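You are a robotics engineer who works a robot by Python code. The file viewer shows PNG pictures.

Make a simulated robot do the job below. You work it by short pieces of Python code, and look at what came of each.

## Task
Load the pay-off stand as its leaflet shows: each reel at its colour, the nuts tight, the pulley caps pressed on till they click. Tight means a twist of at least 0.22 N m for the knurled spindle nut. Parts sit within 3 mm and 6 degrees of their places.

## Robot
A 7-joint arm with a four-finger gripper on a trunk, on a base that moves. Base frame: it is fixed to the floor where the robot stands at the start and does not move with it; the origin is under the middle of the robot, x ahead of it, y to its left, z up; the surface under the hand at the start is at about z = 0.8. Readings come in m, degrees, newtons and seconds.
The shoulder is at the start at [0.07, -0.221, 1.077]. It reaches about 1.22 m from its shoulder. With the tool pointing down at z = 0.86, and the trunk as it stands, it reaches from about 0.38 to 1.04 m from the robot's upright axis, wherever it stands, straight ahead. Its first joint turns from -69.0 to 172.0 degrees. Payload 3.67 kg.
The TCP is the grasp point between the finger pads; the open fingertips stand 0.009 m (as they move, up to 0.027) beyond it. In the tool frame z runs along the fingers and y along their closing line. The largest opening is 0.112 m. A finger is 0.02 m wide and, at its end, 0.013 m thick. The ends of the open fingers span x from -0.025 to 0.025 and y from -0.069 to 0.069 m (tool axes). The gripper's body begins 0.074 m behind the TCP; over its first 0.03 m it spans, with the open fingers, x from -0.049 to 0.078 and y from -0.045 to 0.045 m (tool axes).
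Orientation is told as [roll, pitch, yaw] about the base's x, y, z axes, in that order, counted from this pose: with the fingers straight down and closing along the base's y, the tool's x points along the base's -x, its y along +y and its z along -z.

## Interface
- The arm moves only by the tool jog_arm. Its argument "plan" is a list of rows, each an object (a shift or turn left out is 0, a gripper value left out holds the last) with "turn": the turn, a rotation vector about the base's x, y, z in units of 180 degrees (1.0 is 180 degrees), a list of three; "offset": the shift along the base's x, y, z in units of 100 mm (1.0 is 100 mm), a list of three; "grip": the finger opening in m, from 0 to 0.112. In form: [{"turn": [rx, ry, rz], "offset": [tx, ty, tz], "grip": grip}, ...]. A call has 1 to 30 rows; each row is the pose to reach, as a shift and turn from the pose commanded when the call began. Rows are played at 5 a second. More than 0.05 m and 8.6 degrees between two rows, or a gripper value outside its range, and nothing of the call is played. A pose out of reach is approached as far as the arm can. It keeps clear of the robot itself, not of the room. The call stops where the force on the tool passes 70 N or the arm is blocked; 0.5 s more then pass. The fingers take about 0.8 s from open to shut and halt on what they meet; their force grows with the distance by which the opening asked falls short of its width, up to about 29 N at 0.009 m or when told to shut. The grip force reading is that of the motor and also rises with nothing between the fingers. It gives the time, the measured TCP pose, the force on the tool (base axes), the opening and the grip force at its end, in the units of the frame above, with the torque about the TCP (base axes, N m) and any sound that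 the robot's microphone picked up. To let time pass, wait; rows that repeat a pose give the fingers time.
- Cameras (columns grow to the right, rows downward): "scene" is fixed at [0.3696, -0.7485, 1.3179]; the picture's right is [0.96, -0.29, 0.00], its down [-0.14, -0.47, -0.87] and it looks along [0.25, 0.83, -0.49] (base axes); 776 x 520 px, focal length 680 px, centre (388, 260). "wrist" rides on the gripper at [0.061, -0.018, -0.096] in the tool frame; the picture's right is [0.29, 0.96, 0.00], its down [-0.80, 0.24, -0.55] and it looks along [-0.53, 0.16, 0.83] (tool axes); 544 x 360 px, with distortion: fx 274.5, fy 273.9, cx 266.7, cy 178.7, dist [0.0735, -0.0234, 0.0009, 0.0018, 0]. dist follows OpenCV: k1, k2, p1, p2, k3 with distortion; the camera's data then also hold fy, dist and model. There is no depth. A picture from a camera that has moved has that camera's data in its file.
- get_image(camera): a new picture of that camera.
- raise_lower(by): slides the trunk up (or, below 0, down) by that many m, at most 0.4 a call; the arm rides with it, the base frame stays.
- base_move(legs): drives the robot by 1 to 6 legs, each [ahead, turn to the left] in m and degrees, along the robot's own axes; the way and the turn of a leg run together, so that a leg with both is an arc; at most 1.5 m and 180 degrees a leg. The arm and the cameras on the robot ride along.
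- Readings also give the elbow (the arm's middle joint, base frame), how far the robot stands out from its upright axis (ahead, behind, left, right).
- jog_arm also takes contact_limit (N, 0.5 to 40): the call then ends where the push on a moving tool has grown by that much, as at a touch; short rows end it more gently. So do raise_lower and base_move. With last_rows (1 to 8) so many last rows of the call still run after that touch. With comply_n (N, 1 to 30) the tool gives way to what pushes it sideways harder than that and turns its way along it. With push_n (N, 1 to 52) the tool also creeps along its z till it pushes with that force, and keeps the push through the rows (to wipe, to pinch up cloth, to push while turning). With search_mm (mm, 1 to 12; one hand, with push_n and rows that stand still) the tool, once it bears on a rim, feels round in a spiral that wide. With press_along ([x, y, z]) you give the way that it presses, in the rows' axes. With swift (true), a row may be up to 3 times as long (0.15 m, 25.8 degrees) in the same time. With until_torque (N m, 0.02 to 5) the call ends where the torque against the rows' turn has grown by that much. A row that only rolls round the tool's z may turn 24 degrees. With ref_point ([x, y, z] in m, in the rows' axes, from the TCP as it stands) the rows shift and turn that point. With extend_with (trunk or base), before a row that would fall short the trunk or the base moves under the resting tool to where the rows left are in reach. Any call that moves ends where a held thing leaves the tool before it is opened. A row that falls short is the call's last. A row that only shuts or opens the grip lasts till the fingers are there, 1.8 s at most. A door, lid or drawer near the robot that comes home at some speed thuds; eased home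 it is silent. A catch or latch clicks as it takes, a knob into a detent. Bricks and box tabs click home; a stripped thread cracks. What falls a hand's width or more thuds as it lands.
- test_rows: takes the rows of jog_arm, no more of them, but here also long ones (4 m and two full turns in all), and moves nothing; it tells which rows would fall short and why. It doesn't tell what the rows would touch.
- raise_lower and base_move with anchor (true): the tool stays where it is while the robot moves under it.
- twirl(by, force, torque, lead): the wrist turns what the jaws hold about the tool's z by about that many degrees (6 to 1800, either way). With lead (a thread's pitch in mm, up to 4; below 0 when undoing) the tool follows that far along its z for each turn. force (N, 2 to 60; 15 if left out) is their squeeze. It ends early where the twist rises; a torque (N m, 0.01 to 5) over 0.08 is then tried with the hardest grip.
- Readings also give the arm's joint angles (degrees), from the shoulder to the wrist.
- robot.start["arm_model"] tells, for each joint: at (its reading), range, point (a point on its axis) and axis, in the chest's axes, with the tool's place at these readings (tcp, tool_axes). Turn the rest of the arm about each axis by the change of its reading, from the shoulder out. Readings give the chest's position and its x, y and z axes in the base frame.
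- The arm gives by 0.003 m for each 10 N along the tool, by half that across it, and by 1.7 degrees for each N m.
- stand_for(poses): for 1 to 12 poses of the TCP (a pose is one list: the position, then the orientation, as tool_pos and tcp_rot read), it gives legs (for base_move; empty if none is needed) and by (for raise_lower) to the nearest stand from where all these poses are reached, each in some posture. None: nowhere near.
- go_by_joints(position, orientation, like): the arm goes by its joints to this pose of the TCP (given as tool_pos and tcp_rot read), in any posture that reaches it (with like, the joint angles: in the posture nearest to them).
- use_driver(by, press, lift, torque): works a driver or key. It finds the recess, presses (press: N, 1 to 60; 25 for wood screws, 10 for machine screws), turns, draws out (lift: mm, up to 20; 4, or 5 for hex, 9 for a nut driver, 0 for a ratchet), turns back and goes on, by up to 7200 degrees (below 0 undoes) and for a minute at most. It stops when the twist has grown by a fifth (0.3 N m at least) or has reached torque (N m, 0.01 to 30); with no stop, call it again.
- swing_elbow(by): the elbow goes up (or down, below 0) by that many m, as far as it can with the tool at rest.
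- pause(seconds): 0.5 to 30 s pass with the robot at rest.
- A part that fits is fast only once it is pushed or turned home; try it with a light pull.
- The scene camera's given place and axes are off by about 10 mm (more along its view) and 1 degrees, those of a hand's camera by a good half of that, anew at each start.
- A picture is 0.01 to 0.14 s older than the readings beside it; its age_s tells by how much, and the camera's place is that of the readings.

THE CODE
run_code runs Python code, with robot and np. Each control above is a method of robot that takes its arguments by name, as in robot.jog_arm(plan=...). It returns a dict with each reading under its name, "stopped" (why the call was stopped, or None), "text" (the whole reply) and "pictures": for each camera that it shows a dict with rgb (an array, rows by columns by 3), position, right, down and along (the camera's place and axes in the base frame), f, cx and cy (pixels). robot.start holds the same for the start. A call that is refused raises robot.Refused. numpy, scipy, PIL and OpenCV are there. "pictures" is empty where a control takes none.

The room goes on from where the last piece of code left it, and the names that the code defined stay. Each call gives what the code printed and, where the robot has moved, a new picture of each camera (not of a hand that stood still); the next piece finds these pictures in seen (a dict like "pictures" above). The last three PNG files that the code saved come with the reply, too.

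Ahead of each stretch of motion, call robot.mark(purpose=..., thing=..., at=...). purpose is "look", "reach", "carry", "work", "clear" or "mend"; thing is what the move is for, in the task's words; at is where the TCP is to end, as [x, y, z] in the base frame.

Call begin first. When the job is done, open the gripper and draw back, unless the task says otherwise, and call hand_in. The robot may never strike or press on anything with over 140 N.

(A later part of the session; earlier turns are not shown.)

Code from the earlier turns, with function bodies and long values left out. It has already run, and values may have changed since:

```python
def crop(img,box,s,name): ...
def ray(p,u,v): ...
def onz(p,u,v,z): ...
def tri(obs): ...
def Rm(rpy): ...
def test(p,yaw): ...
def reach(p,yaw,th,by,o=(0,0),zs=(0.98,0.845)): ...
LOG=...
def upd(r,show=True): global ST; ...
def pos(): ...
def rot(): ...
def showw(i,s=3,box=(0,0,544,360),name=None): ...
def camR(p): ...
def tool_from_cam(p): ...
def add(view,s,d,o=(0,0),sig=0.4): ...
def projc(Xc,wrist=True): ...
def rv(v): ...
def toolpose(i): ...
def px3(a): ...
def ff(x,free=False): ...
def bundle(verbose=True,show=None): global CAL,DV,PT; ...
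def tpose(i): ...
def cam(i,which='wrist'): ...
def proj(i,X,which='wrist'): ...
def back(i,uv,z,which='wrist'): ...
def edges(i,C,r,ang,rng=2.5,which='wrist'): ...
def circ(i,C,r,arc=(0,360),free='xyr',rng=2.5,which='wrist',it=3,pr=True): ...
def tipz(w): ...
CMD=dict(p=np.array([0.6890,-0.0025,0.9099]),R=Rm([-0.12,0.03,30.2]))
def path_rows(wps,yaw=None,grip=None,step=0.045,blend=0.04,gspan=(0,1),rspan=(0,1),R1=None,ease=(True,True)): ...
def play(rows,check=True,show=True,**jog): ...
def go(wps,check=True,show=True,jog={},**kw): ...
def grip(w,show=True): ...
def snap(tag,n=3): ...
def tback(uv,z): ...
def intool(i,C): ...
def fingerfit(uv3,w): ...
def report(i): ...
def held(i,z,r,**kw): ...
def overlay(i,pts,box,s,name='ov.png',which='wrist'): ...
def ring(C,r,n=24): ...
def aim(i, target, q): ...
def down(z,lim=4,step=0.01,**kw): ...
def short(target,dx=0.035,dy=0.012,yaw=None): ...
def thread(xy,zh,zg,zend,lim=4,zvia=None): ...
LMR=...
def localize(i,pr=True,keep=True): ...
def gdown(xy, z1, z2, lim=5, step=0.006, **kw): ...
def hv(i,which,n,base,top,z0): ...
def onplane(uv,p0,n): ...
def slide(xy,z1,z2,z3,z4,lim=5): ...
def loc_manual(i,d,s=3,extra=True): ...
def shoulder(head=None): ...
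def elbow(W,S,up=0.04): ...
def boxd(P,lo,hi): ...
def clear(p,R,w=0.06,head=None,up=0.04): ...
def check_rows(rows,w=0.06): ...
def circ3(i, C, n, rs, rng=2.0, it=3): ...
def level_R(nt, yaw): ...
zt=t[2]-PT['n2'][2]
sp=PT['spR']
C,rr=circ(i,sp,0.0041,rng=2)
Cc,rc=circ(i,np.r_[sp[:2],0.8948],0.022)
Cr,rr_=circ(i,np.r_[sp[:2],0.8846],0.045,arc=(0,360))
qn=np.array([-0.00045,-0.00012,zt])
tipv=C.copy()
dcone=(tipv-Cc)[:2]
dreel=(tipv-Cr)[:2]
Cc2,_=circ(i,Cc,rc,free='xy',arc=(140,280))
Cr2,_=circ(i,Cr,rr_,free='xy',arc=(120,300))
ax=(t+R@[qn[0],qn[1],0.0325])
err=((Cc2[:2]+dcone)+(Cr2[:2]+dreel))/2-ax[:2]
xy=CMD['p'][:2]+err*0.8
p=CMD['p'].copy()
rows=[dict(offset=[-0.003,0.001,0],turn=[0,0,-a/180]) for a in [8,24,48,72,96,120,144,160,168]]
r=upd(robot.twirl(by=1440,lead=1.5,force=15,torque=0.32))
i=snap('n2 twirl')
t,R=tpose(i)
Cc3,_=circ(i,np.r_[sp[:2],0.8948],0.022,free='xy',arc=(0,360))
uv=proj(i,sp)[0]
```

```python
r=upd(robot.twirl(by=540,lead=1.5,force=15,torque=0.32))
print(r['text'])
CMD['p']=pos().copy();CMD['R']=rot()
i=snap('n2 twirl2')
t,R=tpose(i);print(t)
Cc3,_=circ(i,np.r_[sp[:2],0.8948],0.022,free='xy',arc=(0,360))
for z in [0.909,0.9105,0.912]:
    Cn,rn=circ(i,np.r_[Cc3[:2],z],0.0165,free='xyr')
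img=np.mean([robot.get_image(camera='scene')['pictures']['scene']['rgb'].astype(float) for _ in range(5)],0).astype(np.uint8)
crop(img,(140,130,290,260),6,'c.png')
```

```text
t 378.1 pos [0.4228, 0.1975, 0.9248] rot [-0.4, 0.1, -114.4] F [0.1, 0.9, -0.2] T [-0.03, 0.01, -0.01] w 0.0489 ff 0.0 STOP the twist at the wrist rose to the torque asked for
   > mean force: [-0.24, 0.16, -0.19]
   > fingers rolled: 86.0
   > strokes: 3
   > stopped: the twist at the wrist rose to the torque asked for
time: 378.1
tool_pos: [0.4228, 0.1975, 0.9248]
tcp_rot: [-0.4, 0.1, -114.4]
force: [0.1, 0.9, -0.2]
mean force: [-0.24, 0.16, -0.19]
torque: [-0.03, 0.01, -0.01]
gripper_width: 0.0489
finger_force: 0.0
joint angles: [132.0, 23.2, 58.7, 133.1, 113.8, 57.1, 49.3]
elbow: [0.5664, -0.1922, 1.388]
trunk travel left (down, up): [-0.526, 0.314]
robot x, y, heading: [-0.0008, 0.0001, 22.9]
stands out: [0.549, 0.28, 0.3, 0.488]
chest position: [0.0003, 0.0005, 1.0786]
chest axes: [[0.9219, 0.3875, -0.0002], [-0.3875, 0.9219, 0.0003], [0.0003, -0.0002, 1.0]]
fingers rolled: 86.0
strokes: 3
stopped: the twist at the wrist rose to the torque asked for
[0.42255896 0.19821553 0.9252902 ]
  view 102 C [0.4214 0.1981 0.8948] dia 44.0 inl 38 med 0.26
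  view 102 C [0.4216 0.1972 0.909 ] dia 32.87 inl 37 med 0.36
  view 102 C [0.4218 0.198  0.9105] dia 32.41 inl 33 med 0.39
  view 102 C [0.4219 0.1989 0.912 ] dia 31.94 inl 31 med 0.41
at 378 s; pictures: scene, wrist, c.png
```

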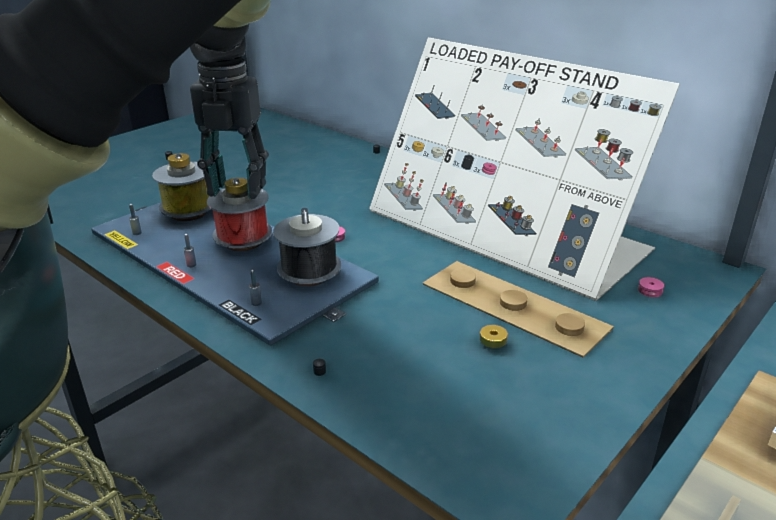

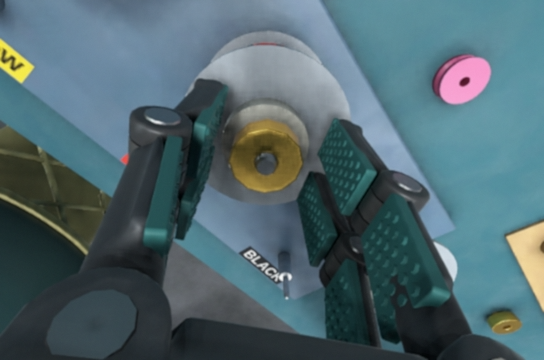

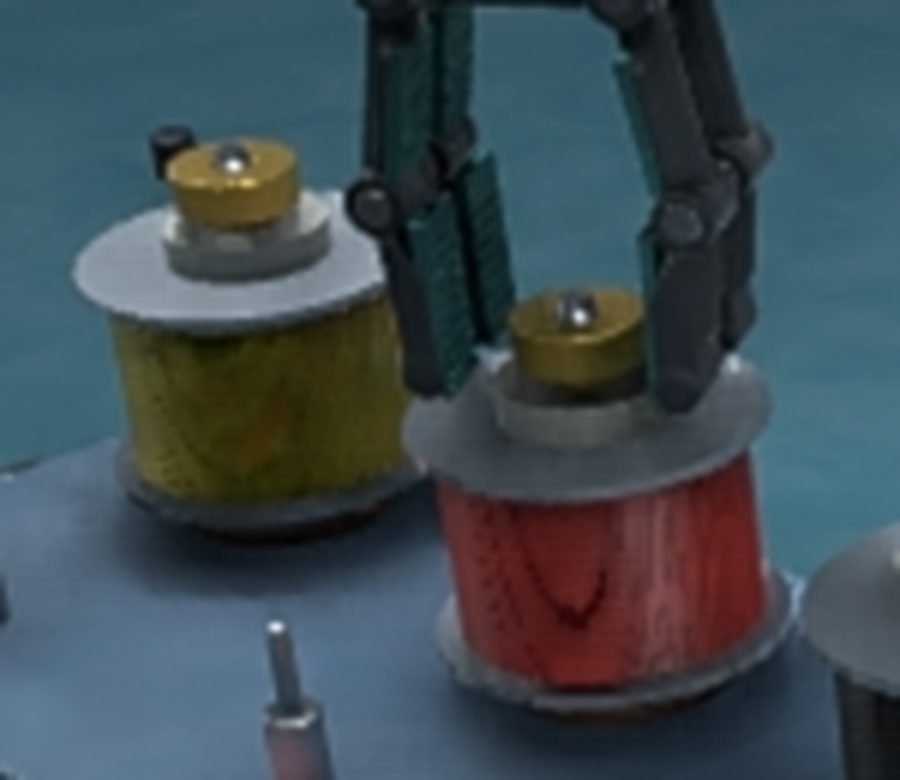

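```python
print(LOG[101].keys())
def img_of(i):
    L=LOG[i]
    return L['wrist']['rgb'] if isinstance(L.get('wrist'),dict) else L['w']
import PIL.Image as Im
a=Im.fromarray(np.clip(img_of(101),0,255).astype(np.uint8)).crop((215,255,335,345)).resize((840,630),Im.BICUBIC);a.save('a.png')
b=Im.fromarray(np.clip(img_of(98),0,255).astype(np.uint8)).crop((430,130,544,230)).resize((912,800),Im.BICUBIC);b.save('b.png')
c=Im.fromarray(np.clip(img_of(102),0,255).astype(np.uint8)).crop((475,295,535,345)).resize((840,700),Im.BICUBIC);c.save('c.png')
```

```text
dict_keys(['tag', 'pos', 'rpy', 'w', 'joints', 'base', 'wrist', 'scene', 'cmd', 'force'])
at 378 s; pictures: a.png, b.png, c.png
```

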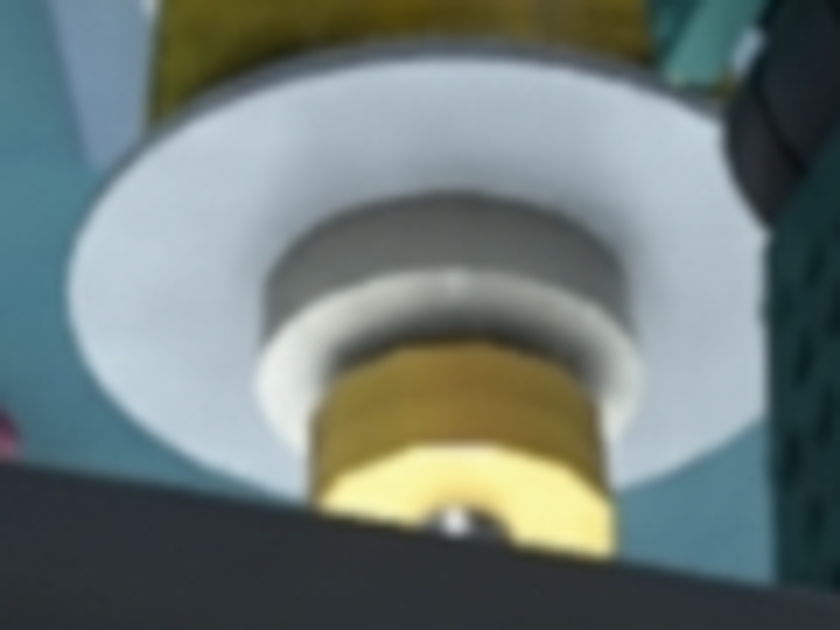

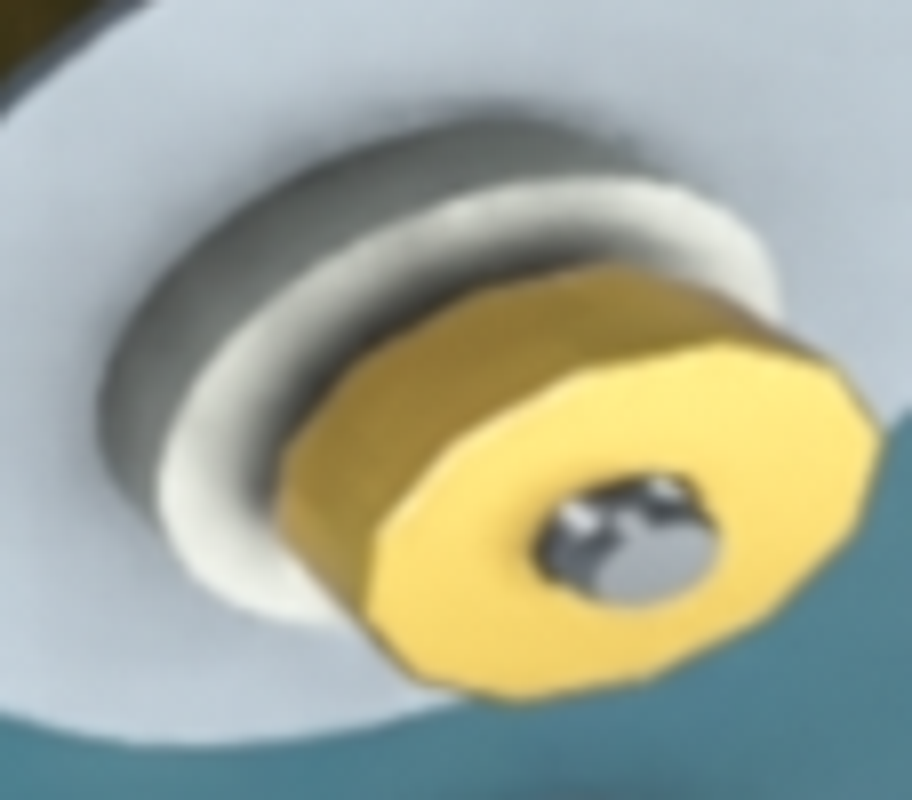

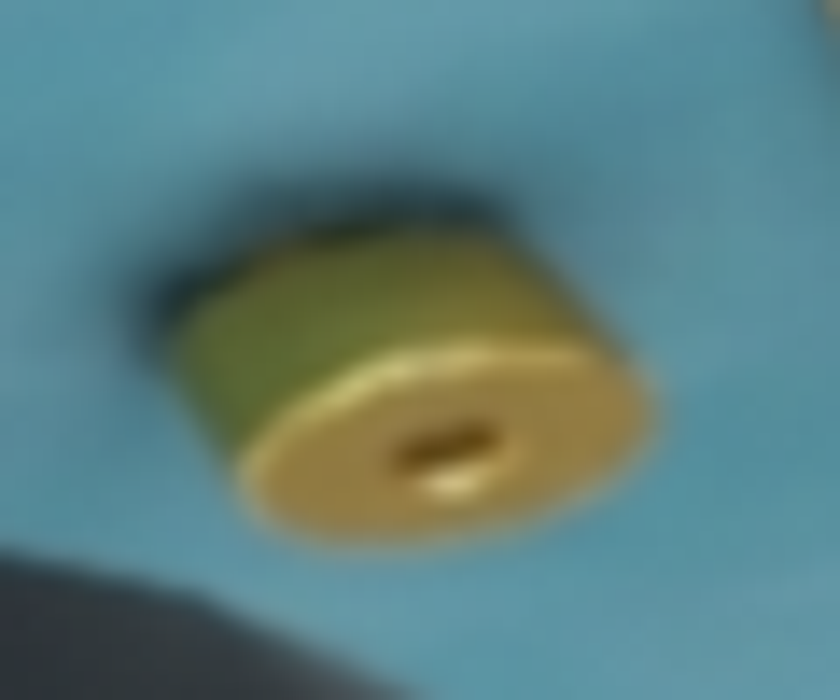

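```python
n1=PT['n1'];print(n1)
LMR.pop('spR',None)
CMD['p']=np.array([0.4226,0.1978,0.9252]);CMD['R']=rot()
p=CMD['p']
rows=path_rows([[p[0],p[1],0.975],[n1[0],n1[1],0.975],[n1[0],n1[1],0.885]],yaw=30,grip=0.05,gspan=(0.3,1),rspan=(0.05,0.85),blend=0.03)
check_rows(rows,0.052)
print(len(rows),[(CMD['p']+np.array(x['offset'])/10).round(3).tolist() for x in rows[:5]])
print(robot.test_rows(plan=rows)['text'])
print(clear(np.array([n1[0],n1[1],0.83]),Rm([0,0,30]),0.052))
robot.mark(purpose='reach',thing='knurled spindle nut',at=[n1[0],n1[1],0.83])
r=play(rows,False,True)
i=snap('n1 hover');localize(i)
C,rr=circ(i,PT['n1'],0.0163)
C2,rr2=circ(i,PT['n1'],0.00525)
print(intool(i,C2))
t,R=tpose(i)
fp=np.array([[x,y,0] for x in np.linspace(-0.025,0.025,11) for y in (-0.039,-0.025,0.025,0.039)])@R.T+np.r_[C2[:2],0.802]
uv=proj(i,PT['n1'])[0];print(uv)
overlay(i,np.r_[ring(C,rr),ring(C2,rr2),fp],(int(uv[0])-130,int(uv[1])-100,int(uv[0])+130,int(uv[1])+100),3)
```

```text
[ 0.68867539 -0.14127041  0.81464363]
min clearance arm, grip, wall [0.252 0.153 0.359]
25 [[0.423, 0.198, 0.935], [0.423, 0.197, 0.952], [0.431, 0.188, 0.971], [0.445, 0.169, 0.975], [0.46, 0.151, 0.975]]
every row is in reach
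{'arm': np.float64(0.225), 'grip': np.float64(0.14), 'wall': np.float64(0.363), 'low': np.float64(0.803), 'E': [0.48, -0.58, 1.1]}
t 383.7 pos [0.6885, -0.1433, 0.8837] rot [0.3, -0.2, 30.0] F [-0.6, -0.3, 0.1] T [0.0, 0.01, 0.0] w 0.0501 ff 0.1  
   > joints allow a turn about the tool's z of: [310.0, -30.0]
   read-cmd mm [-0.2 -2.  -1.3]
loc 103 ['n1'] maxres px 0.07
103 vis-cmd [-0.52 -1.63 -0.52] read-cmd [-0.18 -2.03 -1.3 ] cam-cmd [ 0.57 -1.59  0.4 ] rot [ 0.28 -0.15 29.99]
  view 103 C [ 0.6888 -0.1414  0.8146] dia 32.76 inl 55 med 0.25
  view 103 C [ 0.6887 -0.1413  0.8146] dia 10.58 inl 72 med 0.1
[-0.00111522  0.00078149  0.06984102]
[267.09075988 119.24747904]
at 384 s; pictures: scene, wrist, ov.png
```

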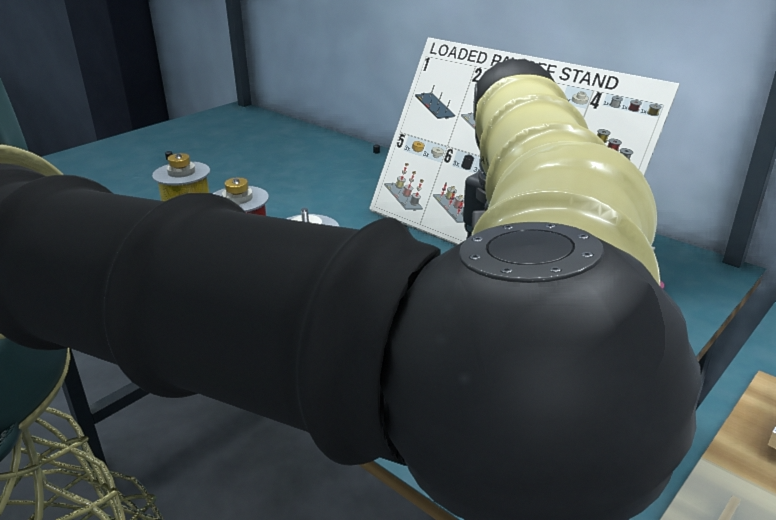

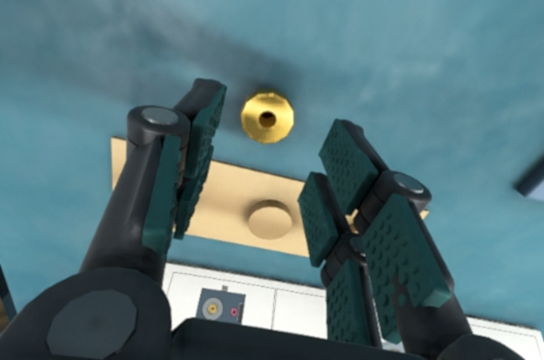

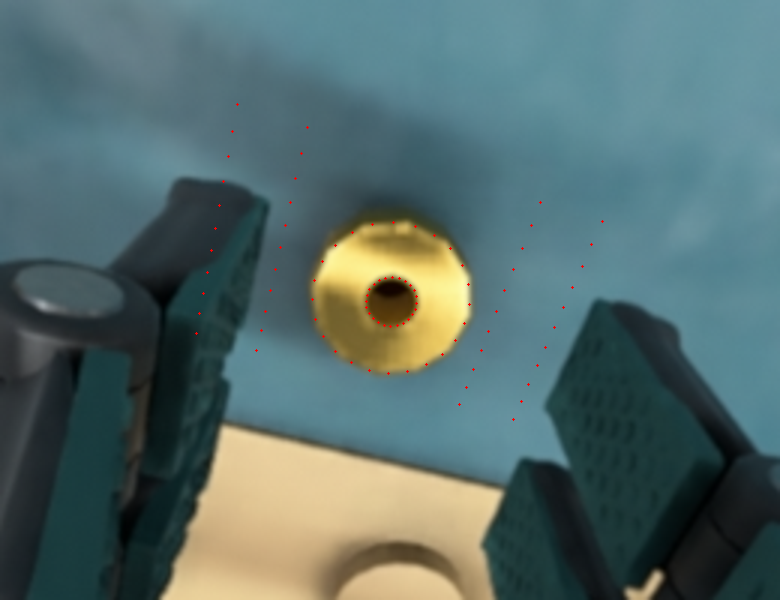

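```python
PT['n1'][:2]=(C[:2]+C2[:2])/2
xy=aim(i,PT['n1'],np.zeros(3));print(xy)
r=go([[xy[0],xy[1],0.86],[xy[0],xy[1],0.8305]],step=0.025,blend=0.01)
r=grip(0.0)
LMR.pop('n1')
i=snap('n1 held')
t,R=tpose(i);zt=t[2]-PT['n1'][2];print(t,zt)
q=held(i,zt,0.00535);q2=held(i,zt,0.0165)
assert 0.031<r['gripper_width']<0.034 and np.abs(q[:2]).max()<0.0015
sp=PT['spB']
robot.mark(purpose='carry',thing='knurled spindle nut',at=[sp[0],sp[1],0.932])
s=short(sp,0.03,0.008)
p=CMD['p']
rows=path_rows([[p[0],p[1],0.975],[s[0],s[1],0.975],[s[0],s[1],0.962]],yaw=30,blend=0.06)
for x in rows: print((CMD['p']+np.array(x['offset'])/10).round(3))
check_rows(rows,0.035)
r=play(rows,True,True)
i=snap('n1 short');localize(i)
q=held(i,zt,0.00535);q2=held(i,zt,0.0165)
C,rr=circ(i,sp,0.0041,rng=2)
Cc,rc=circ(i,np.r_[sp[:2],0.8948],0.022)
Cr,rr_=circ(i,np.r_[sp[:2],0.8846],0.045,arc=(0,360))
uv=proj(i,sp)[0]
overlay(i,np.r_[ring(C,0.0041),ring(Cc,rc),ring(Cr,rr_)],(int(uv[0])-90,int(uv[1])-70,int(uv[0])+90,int(uv[1])+90),5)
```

```text
[ 0.68927122 -0.13971012]
t 385.1 pos [0.6891, -0.1411, 0.83] rot [0.3, -0.2, 30.0] F [-0.1, 0.3, 0.4] T [-0.01, 0.03, -0.02] w 0.0501 ff 0.0  
   > joints allow a turn about the tool's z of: [310.0, -30.0]
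   read-cmd mm [-0.2 -1.4 -0.5]
t 386.0 pos [0.689, -0.1413, 0.8305] rot [0.3, 0.0, 30.0] F [-1.1, -0.2, 0.9] T [-0.02, 0.03, 0.0] w 0.0316 ff 28.5  
   > mean force: [-0.19, 0.05, 0.62]
   > joints allow a turn about the tool's z of: [310.0, -30.0]
   read-cmd mm [-0.3 -1.6  0. ]
[ 0.68930561 -0.14120964  0.83053712] 0.01589348971975424
held [ 0.11 -0.03 15.89] dia 10.95
held [-0.18 -0.16 15.89] dia 33.24
[ 0.689 -0.14   0.848]
[ 0.689 -0.14   0.881]
[ 0.689 -0.139  0.925]
[ 0.678 -0.124  0.963]
[ 0.653 -0.091  0.975]
[ 0.627 -0.056  0.975]
[ 0.601 -0.02   0.975]
[0.575 0.015 0.975]
[0.549 0.051 0.975]
[0.532 0.073 0.974]
[0.53  0.076 0.962]
min clearance arm, grip, wall [0.233 0.143 0.362]
t 388.6 pos [0.5287, 0.0749, 0.9608] rot [0.2, 0.0, 30.0] F [0.5, 0.2, -0.5] T [0.03, 0.0, -0.02] w 0.0316 ff 28.8  
   > joints allow a turn about the tool's z of: [330.0, -60.0]
   read-cmd mm [-1.1 -1.6 -1.2]
no landmarks
held [ 0.08 -0.14 15.89] dia 11.0
held [-0.27 -0.12 15.89] dia 33.0
  view 105 C [0.5    0.068  0.9142] dia 7.95 inl 40 med 0.17
  view 105 C [0.5002 0.0681 0.8948] dia 43.9 inl 67 med 0.09
  view 105 C [0.5004 0.0675 0.8846] dia 89.82 inl 32 med 0.06
at 389 s; pictures: scene, wrist, ov.png
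```

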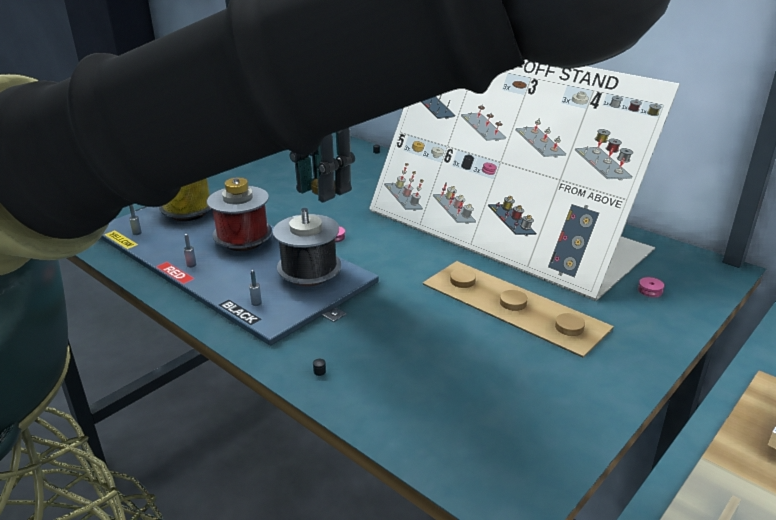

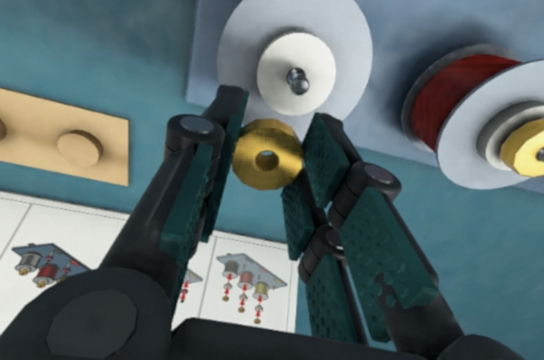

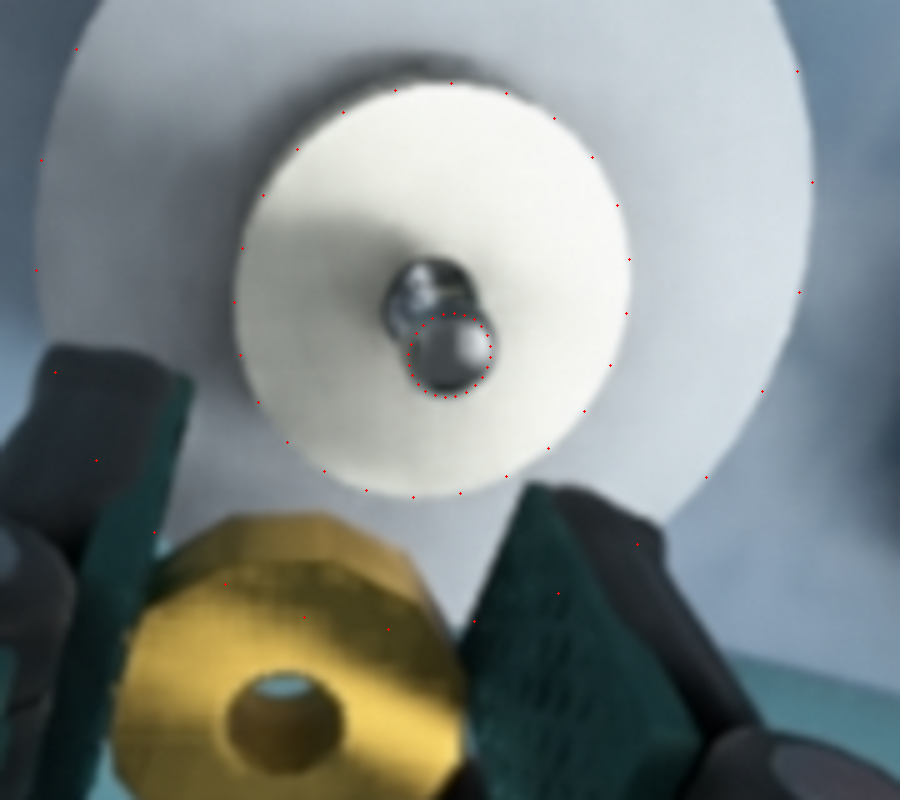

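```python
qn=np.array([-0.00005,-0.00012,zt])
tipv=C.copy();dcone=(tipv-Cc)[:2];dreel=(tipv-Cr)[:2]
xy=aim(i,tipv,qn);print(xy)
r=go([[xy[0],xy[1],0.958],[xy[0],xy[1],0.953]],step=0.02,blend=0.01)
i=snap('n1 hover sp')
Cc2,_=circ(i,Cc,rc,free='xy',arc=(140,280))
Cr2,_=circ(i,Cr,rr_,free='xy',arc=(120,300))
t,R=tpose(i)
ax=(t+R@[qn[0],qn[1],0.0325]);err=((Cc2[:2]+dcone)+(Cr2[:2]+dreel))/2-ax[:2]
print('nut axis at',ax.round(4),'tip est',(Cc2[:2]+dcone).round(4),(Cr2[:2]+dreel).round(4),'err mm',(err*1e3).round(2))
assert np.linalg.norm(err)<0.002 and np.linalg.norm(Cc2[:2]+dcone-Cr2[:2]-dreel)<0.0008
xy=CMD['p'][:2]+err*0.8
p=CMD['p'].copy()
rows=[dict(offset=[float((xy[0]-p[0])*10),float((xy[1]-p[1])*10),float((z-p[2])*10)]) for z in [0.950,0.946,0.942,0.938,0.935,0.933,0.931,0.929]]
r=upd(robot.jog_arm(plan=rows,contact_limit=3))
CMD['p']=np.array([xy[0],xy[1],pos()[2]+0.0005])
i=snap('n1 on thread')
t,R=tpose(i);print(t)
q=held(i,zt,0.00535)
crop(img_of(i),(180,60,360,240),4,'c.png')
```

```text
[0.50074081 0.06989545]
t 389.8 pos [0.5, 0.0679, 0.9524] rot [0.2, 0.0, 30.0] F [-0.3, 0.9, -0.4] T [-0.02, -0.03, 0.02] w 0.0316 ff 28.9  
   > joints allow a turn about the tool's z of: [330.0, -70.0]
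   read-cmd mm [-0.7 -2.  -0.6]
  view 106 C [0.5004 0.0677 0.8948] dia 43.9 inl 61 med 0.09
  view 106 C [0.5005 0.067  0.8846] dia 89.82 inl 61 med 0.11
nut axis at [0.5009 0.068  0.9201] tip est [0.5003 0.0676] [0.5002 0.0676] err mm [-0.69 -0.36]
t 391.8 pos [0.4993, 0.0677, 0.9316] rot [0.3, 0.0, 30.0] F [-1.4, 2.0, -3.0] T [0.07, 0.03, -0.03] w 0.0316 ff 28.8 STOP stopped in row 8: the force on the tool changed by as much as was asked; the commanded pose now lies on the row's line, as far along as the tool got
   > joints allow a turn about the tool's z of: [330.0, -70.0]
   > stopped in row 8: the force on the tool changed by as much as was asked; the commanded pose now lies on the row's line, as far along as the tool got
[0.49971204 0.06840487 0.93174924]
held [ 0.02 -0.11 15.89] dia 10.89
at 392 s; pictures: scene, wrist, c.png
```

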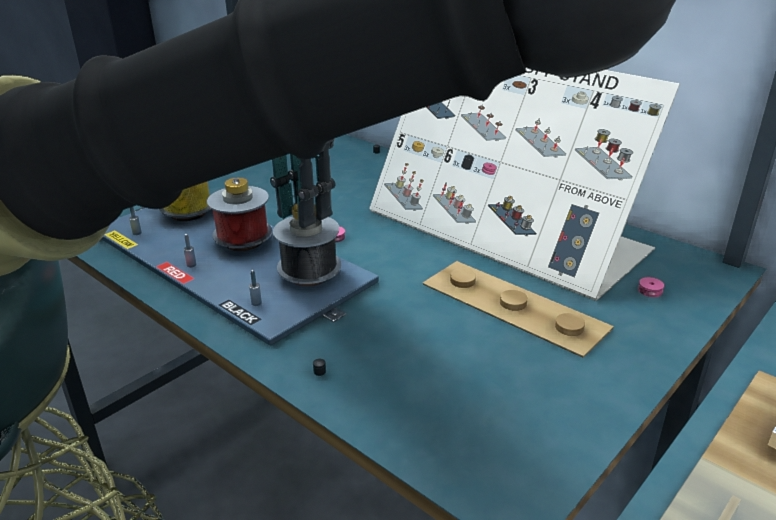

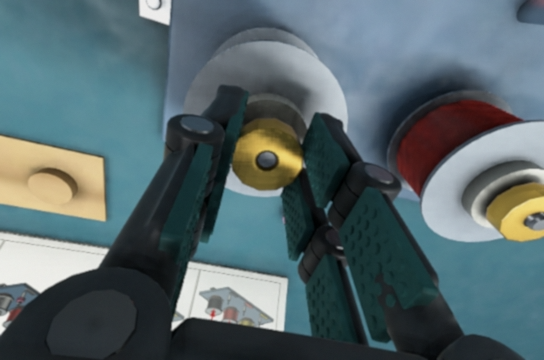

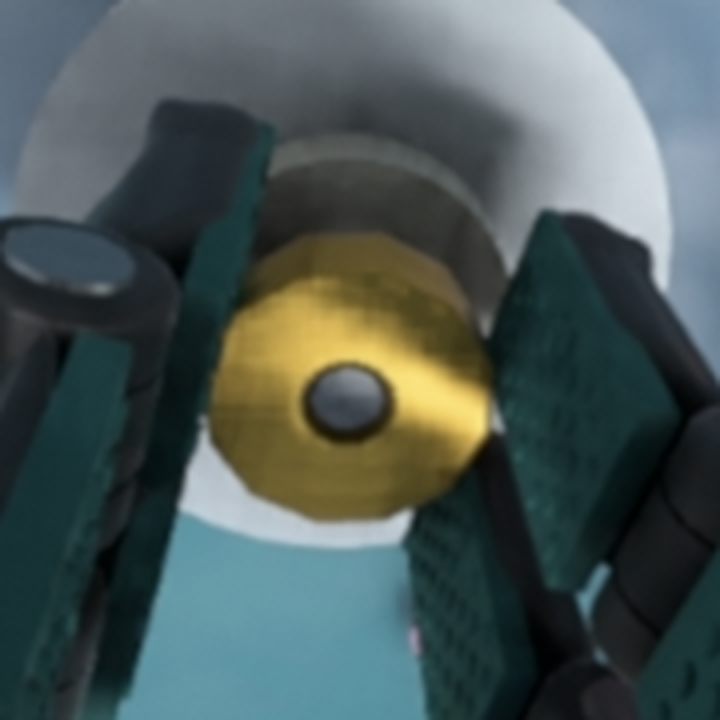

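```python
robot.mark(purpose='work',thing='knurled spindle nut',at=[sp[0],sp[1],0.926])
rows=[dict(offset=[-0.002,0.002,0],turn=[0,0,-a/180]) for a in [8,24,48,72,96,120,144,168,192,216,240,256,264]]
r=upd(robot.jog_arm(plan=rows,push_n=3,until_torque=0.2))
i=snap('n1 turn1');t,R=tpose(i);print(t)
assert not r['stopped'] and t[2]>0.927
r=upd(robot.twirl(by=1440,lead=1.5,force=15,torque=0.32))
if not r['stopped']:
    i=snap('n1 twirl');print(tpose(i)[0])
    assert tpose(i)[0][2]>0.923
    r=upd(robot.twirl(by=540,lead=1.5,force=15,torque=0.32))
print(r['text'])
CMD['p']=pos().copy();CMD['R']=rot()
i=snap('n1 twirl2')
t,R=tpose(i);print(t)
Cc3,_=circ(i,np.r_[sp[:2],0.8948],0.022,free='xy',arc=(0,360))
for z in [0.909,0.9105,0.912]:
    Cn,rn=circ(i,np.r_[Cc3[:2],z],0.0165,free='xyr')
uv=proj(i,sp)[0]
overlay(i,np.r_[ring(Cc3,0.022),ring(np.r_[Cc3[:2],0.8948],0.0167)],(int(uv[0])-70,int(uv[1])-80,int(uv[0])+70,int(uv[1])+50),5)
```

```text
t 395.9 pos [0.4991, 0.0691, 0.9304] rot [0.3, -0.3, 125.7] F [-1.2, 2.2, 0.7] T [0.02, -0.01, 0.05] w 0.0314 ff 28.5  
   > joints allow a turn about the tool's z of: [60.0, -330.0]
[0.49957706 0.06950451 0.93047599]
t 460.6 pos [0.4985, 0.0681, 0.9259] rot [0.4, -0.8, 84.2] F [-0.2, 1.1, -0.9] T [-0.04, 0.01, -0.02] w 0.0473 ff 0.1  
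   > mean force: [-0.6, -0.22, -0.29]
   > fingers rolled: 1120.0
   > strokes: 7
[0.49935498 0.0693086  0.92611698]
t 481.3 pos [0.5011, 0.0677, 0.9236] rot [-0.4, -0.7, -179.2] F [-0.4, 0.1, -0.3] T [0.03, 0.0, -0.01] w 0.0467 ff 0.1 STOP the twist at the wrist rose to the torque asked for
   > mean force: [-0.25, 0.4, 0.13]
   > fingers rolled: 64.0
   > strokes: 3
   > stopped: the twist at the wrist rose to the torque asked for
time: 481.3
tool_pos: [0.5011, 0.0677, 0.9236]
tcp_rot: [-0.4, -0.7, -179.2]
force: [-0.4, 0.1, -0.3]
mean force: [-0.25, 0.4, 0.13]
torque: [0.03, 0.0, -0.01]
gripper_width: 0.0467
finger_force: 0.1
joint angles: [148.4, 30.8, 34.0, 137.4, 119.5, 47.8, 91.9]
elbow: [0.4909, -0.3055, 1.4547]
trunk travel left (down, up): [-0.527, 0.313]
robot x, y, heading: [-0.0008, -0.0, 22.9]
stands out: [0.576, 0.28, 0.3, 0.564]
chest position: [-0.0006, 0.0002, 1.0796]
chest axes: [[0.9219, 0.3875, -0.0001], [-0.3875, 0.9219, 0.0004], [0.0003, -0.0003, 1.0]]
fingers rolled: 64.0
strokes: 3
stopped: the twist at the wrist rose to the torque asked for
[0.49983023 0.06926888 0.9242847 ]
  view 110 C [0.4998 0.0701 0.8948] dia 44.0 inl 30 med 0.21
  view 110 C [0.4983 0.0696 0.909 ] dia 33.31 inl 44 med 0.28
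  view 110 C [0.4992 0.0699 0.9105] dia 32.84 inl 49 med 0.31
  view 110 C [0.5001 0.0701 0.912 ] dia 32.41 inl 48 med 0.33
at 481 s; pictures: scene, wrist, ov.png
```

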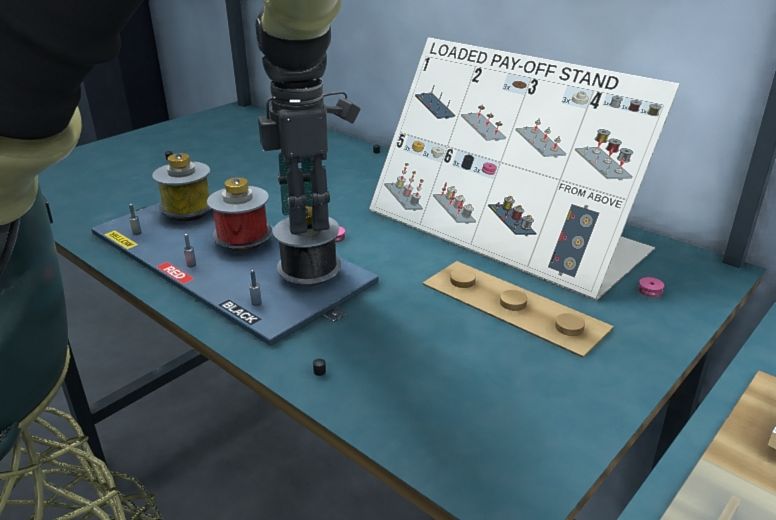

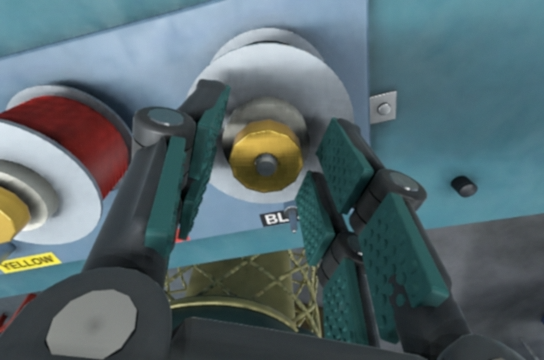

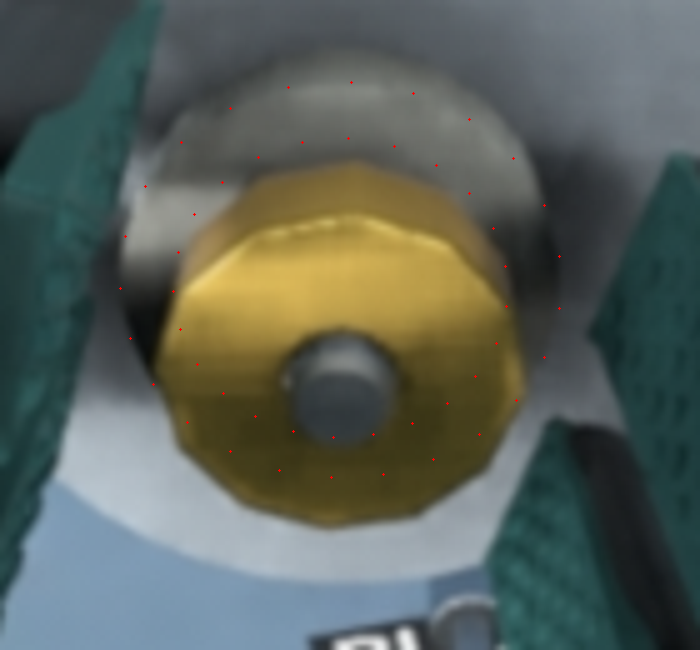

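```python
def zoom(i,X,half=30,s=10,which='wrist'):
    uv=proj(i,X,which)[0];im=np.clip(LOG[i][which]['rgb'],0,255).astype(np.uint8)
    b=(int(uv[0])-half,int(uv[1])-half,int(uv[0])+half,int(uv[1])+half)
    return Im.fromarray(im).crop(b).resize((2*half*s,2*half*s),Im.BICUBIC)
def sheet(ims,name,cols=3):
    w,h=ims[0].size;rows_=(len(ims)+cols-1)//cols;S=Im.new('RGB',(w*cols,h*rows_))
    for k,m in enumerate(ims): S.paste(m.resize((w,h)),((k%cols)*w,(k//cols)*h))
    S.save(name)
d=np.array([0,0,-0.015])
sheet([zoom(101,PT['pR']+d,30,7),zoom(94,PT['pR']+d,30,7),zoom(102,PT['pB']+d,30,7),zoom(110,PT['pB']+d,30,7,'scene'),zoom(110,PT['cap1'],15,14,'scene'),zoom(110,PT['cap1'],20,10)],'a.png')
sheet([zoom(94,PT['pk2'],35,6),zoom(102,PT['pk2'],35,6),zoom(87,PT['pk2'],55,4),zoom(110,PT['pk1'],20,10,'scene'),zoom(92,PT['pk3'],35,6),zoom(91,PT['cap2'],20,10)],'b.png')
for k in ['pY','pR','pB','pk1','pk2','pk3','cap1','cap2','cap3']: print(k,PT[k].round(4))
for k,z in [('pR',0.868),('pR',0.93),('pY',0.868),('pB',0.868)]:
    print(k,z,robot.stand_for(poses=[[*PT[k][:2],z,0,0,30]]))
```

```text
pY [0.2647 0.2767 0.8613]
pR [0.3411 0.1479 0.8613]
pB [0.4186 0.02   0.8613]
pk1 [ 0.9465 -0.0988  0.8107]
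pk2 [0.5642 0.187  0.8107]
pk3 [0.3496 0.5311 0.8106]
cap1 [ 0.4718 -0.1301  0.8121]
cap2 [0.32   0.6171 0.812 ]
cap3 [0.7299 0.5206 0.812 ]
pR 0.868 {'stopped': None, 'text': 'legs: []\nby: -0.1', 'legs': [], 'by': -0.1, 'pictures': {}}
pR 0.93 {'stopped': None, 'text': 'legs: []\nby: 0.0', 'legs': [], 'by': 0.0, 'pictures': {}}
pY 0.868 {'stopped': None, 'text': 'legs: []\nby: 0.0', 'legs': [], 'by': 0.0, 'pictures': {}}
pB 0.868 {'stopped': None, 'text': 'legs: [[-0.075, 0.0]]\nby: 0.0', 'legs': [[-0.075, 0.0]], 'by': 0.0, 'pictures': {}}
at 481 s; pictures: scene, wrist, a.png, b.png
```

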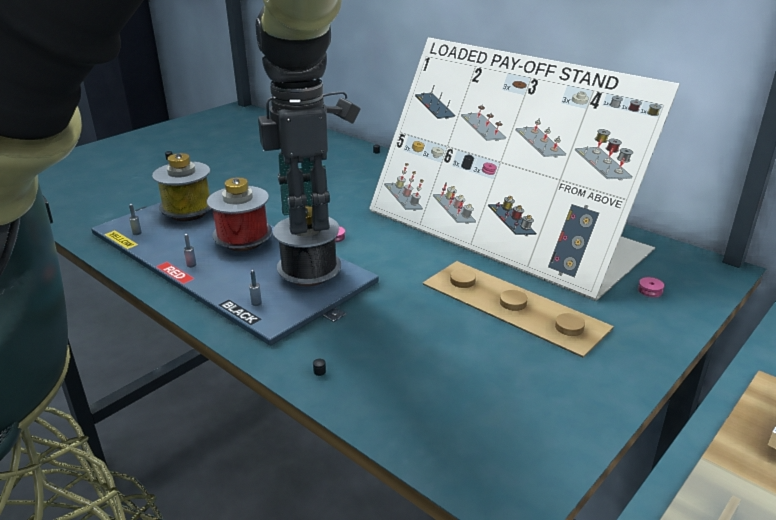

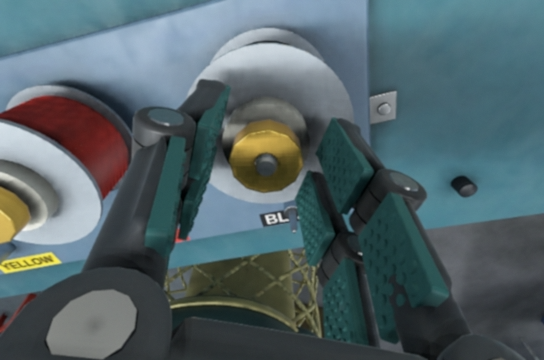

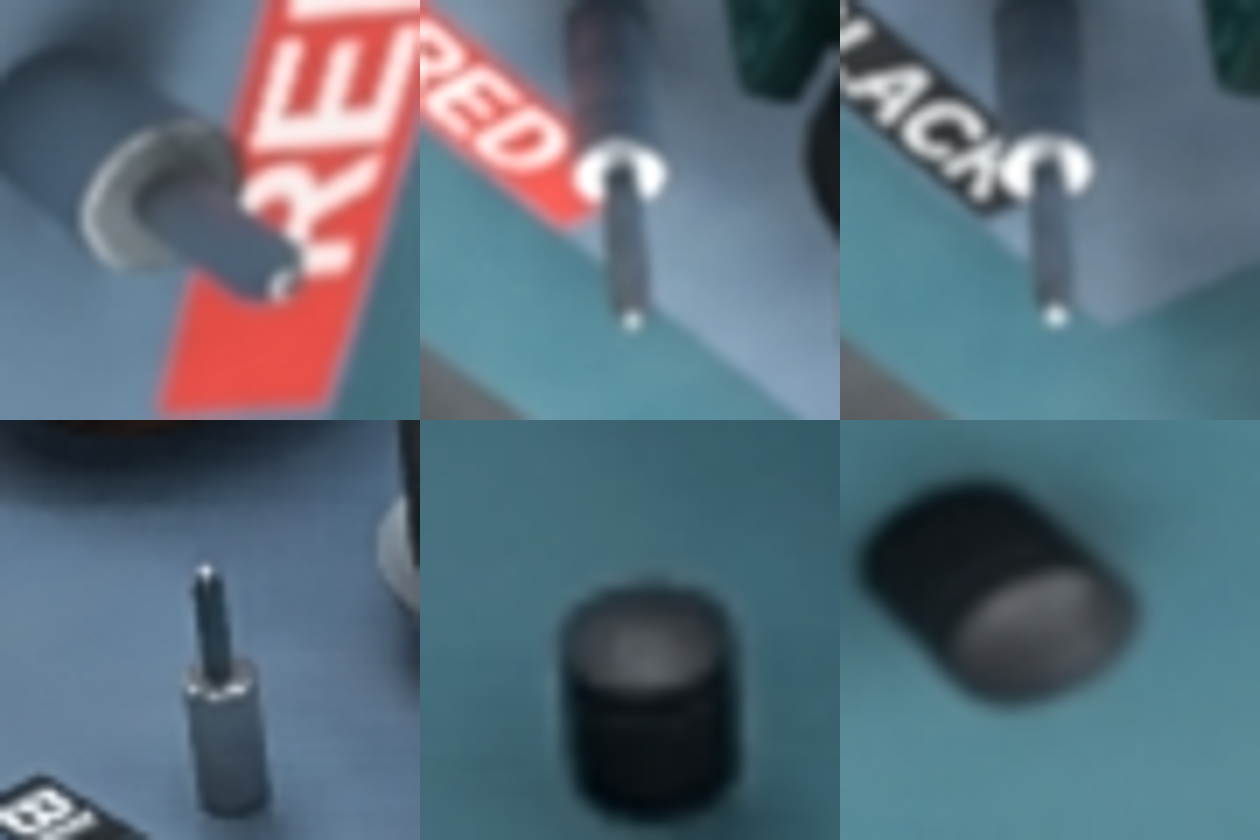

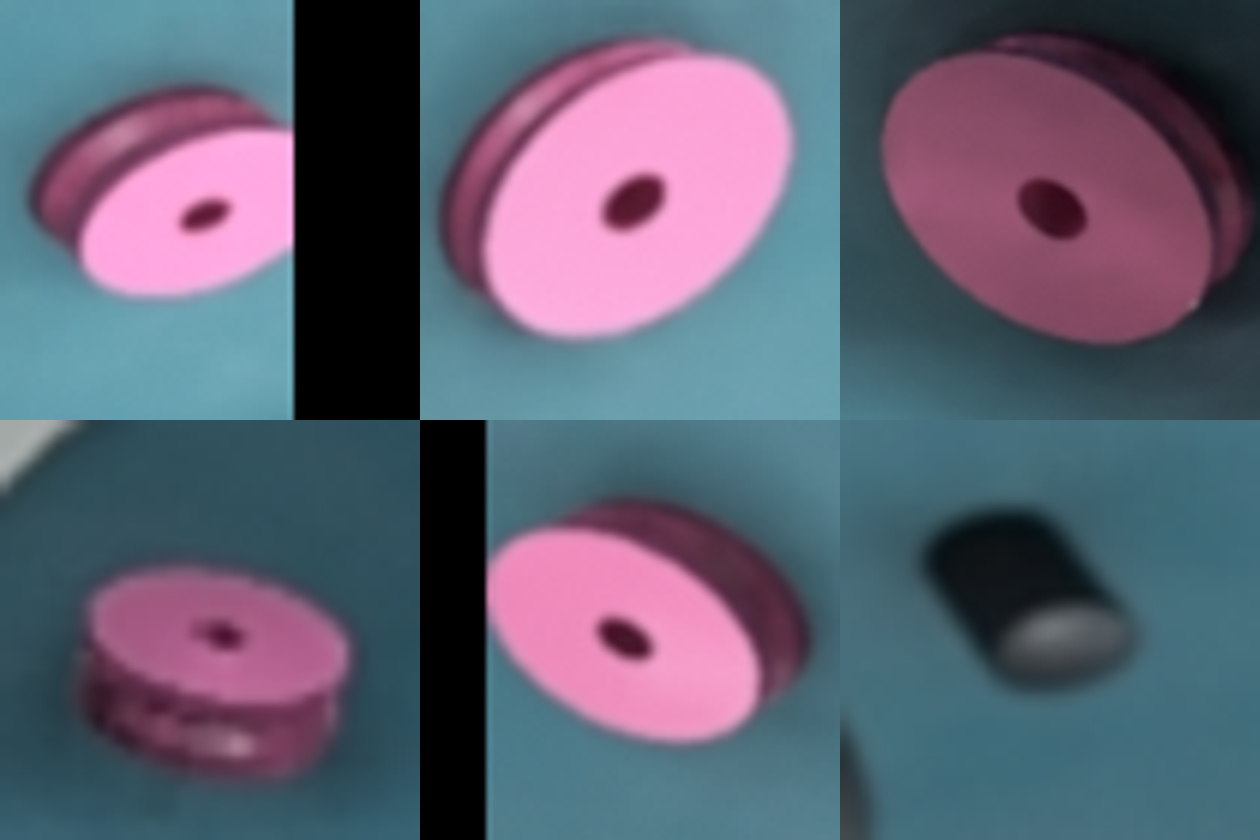

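```python
CMD['p']=np.array([0.4998,0.0688,0.9243]);CMD['R']=rot()
def trows(ws):
    rows=[]
    R0=CMD['R'];p0=CMD['p']
    for p,R in ws: rows.append(dict(offset=[float(x) for x in (np.array(p)-p0)*10],turn=[float(x) for x in (R*R0.inv()).as_rotvec(degrees=True)/180]))
    return robot.test_rows(plan=rows)['text']
pre=[([0.4998,0.0688,0.98],CMD['R']),([0.52,0.1,0.98],Rm([0,0,-110])),([0.54,0.15,0.98],Rm([0,0,-40])),([0.5642,0.187,0.95],Rm([0,0,30])),([0.5642,0.187,0.827],Rm([0,0,30])),([0.5642,0.187,0.97],Rm([0,0,30]))]
for k in ['pR','pY','pB']:
    for dz in [0.90,0.88,0.865,0.855]:
        P=PT[k];print(k,dz,trows(pre+[([P[0],P[1],0.97],Rm([0,0,30])),([P[0],P[1],dz],Rm([0,0,30]))])[:330].replace('\n',' | '))
poses={'pR':[*PT['pR'][:2],0.865,0,0,30],'pY':[*PT['pY'][:2],0.865,0,0,30],'pB':[*PT['pB'][:2],0.865,0,0,30],'pk1':[*PT['pk1'][:2],0.826,0,0,10],'pk2':[*PT['pk2'][:2],0.826,0,0,30],'pk3':[*PT['pk3'][:2],0.826,0,0,30],'cap1':[*PT['cap1'][:2],0.826,0,0,30],'cap2':[*PT['cap2'][:2],0.826,0,0,30],'cap3':[*PT['cap3'][:2],0.826,0,-12,30]}
print(robot.stand_for(poses=list(poses.values())))
for k,v in poses.items(): print(k,robot.stand_for(poses=[v])['text'].replace('\n',' '))
```

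```text
pR 0.9 would fall short: row 4, 5, 6, 7, 8 (row 4: joint 5, 7 at its end (1 is at the shoulder); short by 0.006 m and 34.0 degrees; the last pose is in reach with the trunk moved by -0.05 m; with extend_with the robot looks for a place from which the rows are in reach)
pR 0.88 would fall short: row 4, 5, 6, 7, 8 (row 4: joint 5, 7 at its end (1 is at the shoulder); short by 0.006 m and 34.0 degrees; the last pose is in reach with the trunk moved by -0.05 m; with extend_with the robot looks for a place from which the rows are in reach)
pR 0.865 would fall short: row 4, 5, 6, 7, 8 (row 4: joint 5, 7 at its end (1 is at the shoulder); short by 0.006 m and 34.0 degrees; the last pose is in reach with the trunk moved by -0.05 m; with extend_with the robot looks for a place from which the rows are in reach)
pR 0.855 would fall short: row 4, 5, 6, 7, 8 (row 4: joint 5, 7 at its end (1 is at the shoulder); short by 0.006 m and 34.0 degrees; the last pose is in reach with the trunk moved by -0.1 m; with extend_with the robot looks for a place from which the rows are in reach)
pY 0.9 would fall short: row 4, 5, 6, 7, 8 (row 4: joint 5, 7 at its end (1 is at the shoulder); short by 0.006 m and 34.0 degrees; another posture of the arm reaches the last pose; with extend_with the robot looks for a place from which the rows are in reach)
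pY 0.88 would fall short: row 4, 5, 6, 7, 8 (row 4: joint 5, 7 at its end (1 is at the shoulder); short by 0.006 m and 34.0 degrees; another posture of the arm reaches the last pose; with extend_with the robot looks for a place from which the rows are in reach)
pY 0.865 would fall short: row 4, 5, 6, 7, 8 (row 4: joint 5, 7 at its end (1 is at the shoulder); short by 0.006 m and 34.0 degrees; another posture of the arm reaches the last pose; with extend_with the robot looks for a place from which the rows are in reach)
pY 0.855 would fall short: row 4, 5, 6, 7, 8 (row 4: joint 5, 7 at its end (1 is at the shoulder); short by 0.006 m and 34.0 degrees; another posture of the arm reaches the last pose; with extend_with the robot looks for a place from which the rows are in reach)
pB 0.9 would fall short: row 4, 5, 6, 7, 8 (row 4: joint 5, 7 at its end (1 is at the shoulder); short by 0.006 m and 34.0 degrees; the last pose is in reach with the trunk moved by -0.15 m; with extend_with the robot looks for a place from which the rows are in reach)
pB 0.88 would fall short: row 4, 5, 6, 7, 8 (row 4: joint 5, 7 at its end (1 is at the shoulder); short by 0.006 m and 34.0 degrees; the last pose is in reach with the trunk moved by -0.2 m; with extend_with the robot looks for a place from which the rows are in reach)
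pB 0.865 would fall short: row 4, 5, 6, 7, 8 (row 4: joint 5, 7 at its end (1 is at the shoulder); short by 0.006 m and 34.0 degrees; the last pose is in reach with the trunk moved by -0.2 m; with extend_with the robot looks for a place from which the rows are in reach)
pB 0.855 would fall short: row 4, 5, 6, 7, 8 (row 4: joint 5, 7 at its end (1 is at the shoulder); short by 0.006 m and 34.0 degrees; the last pose is in reach with the trunk moved by -0.2 m; with extend_with the robot looks for a place from which the rows are in reach)
{'stopped': None, 'text': 'legs: [[0.0, 45.0], [0.1061, 0.0], [0.0, -45.0]]\nby: 0.3', 'legs': [[0.0, 45.0], [0.1061, 0.0], [0.0, -45.0]], 'by': 0.3, 'pictures': {}}
pR legs: [] by: -0.1
pY legs: [] by: 0.0
pB legs: [[-0.075, 0.0]] by: 0.0
pk1 legs: [] by: 0.0
pk2 legs: [] by: 0.0
pk3 legs: [] by: -0.1
cap1 legs: [[-0.075, 0.0]] by: 0.0
cap2 legs: [] by: 0.0
cap3 legs: [[0.075, 0.0]] by: 0.0
at 481 s; pictures: scene, wrist
```

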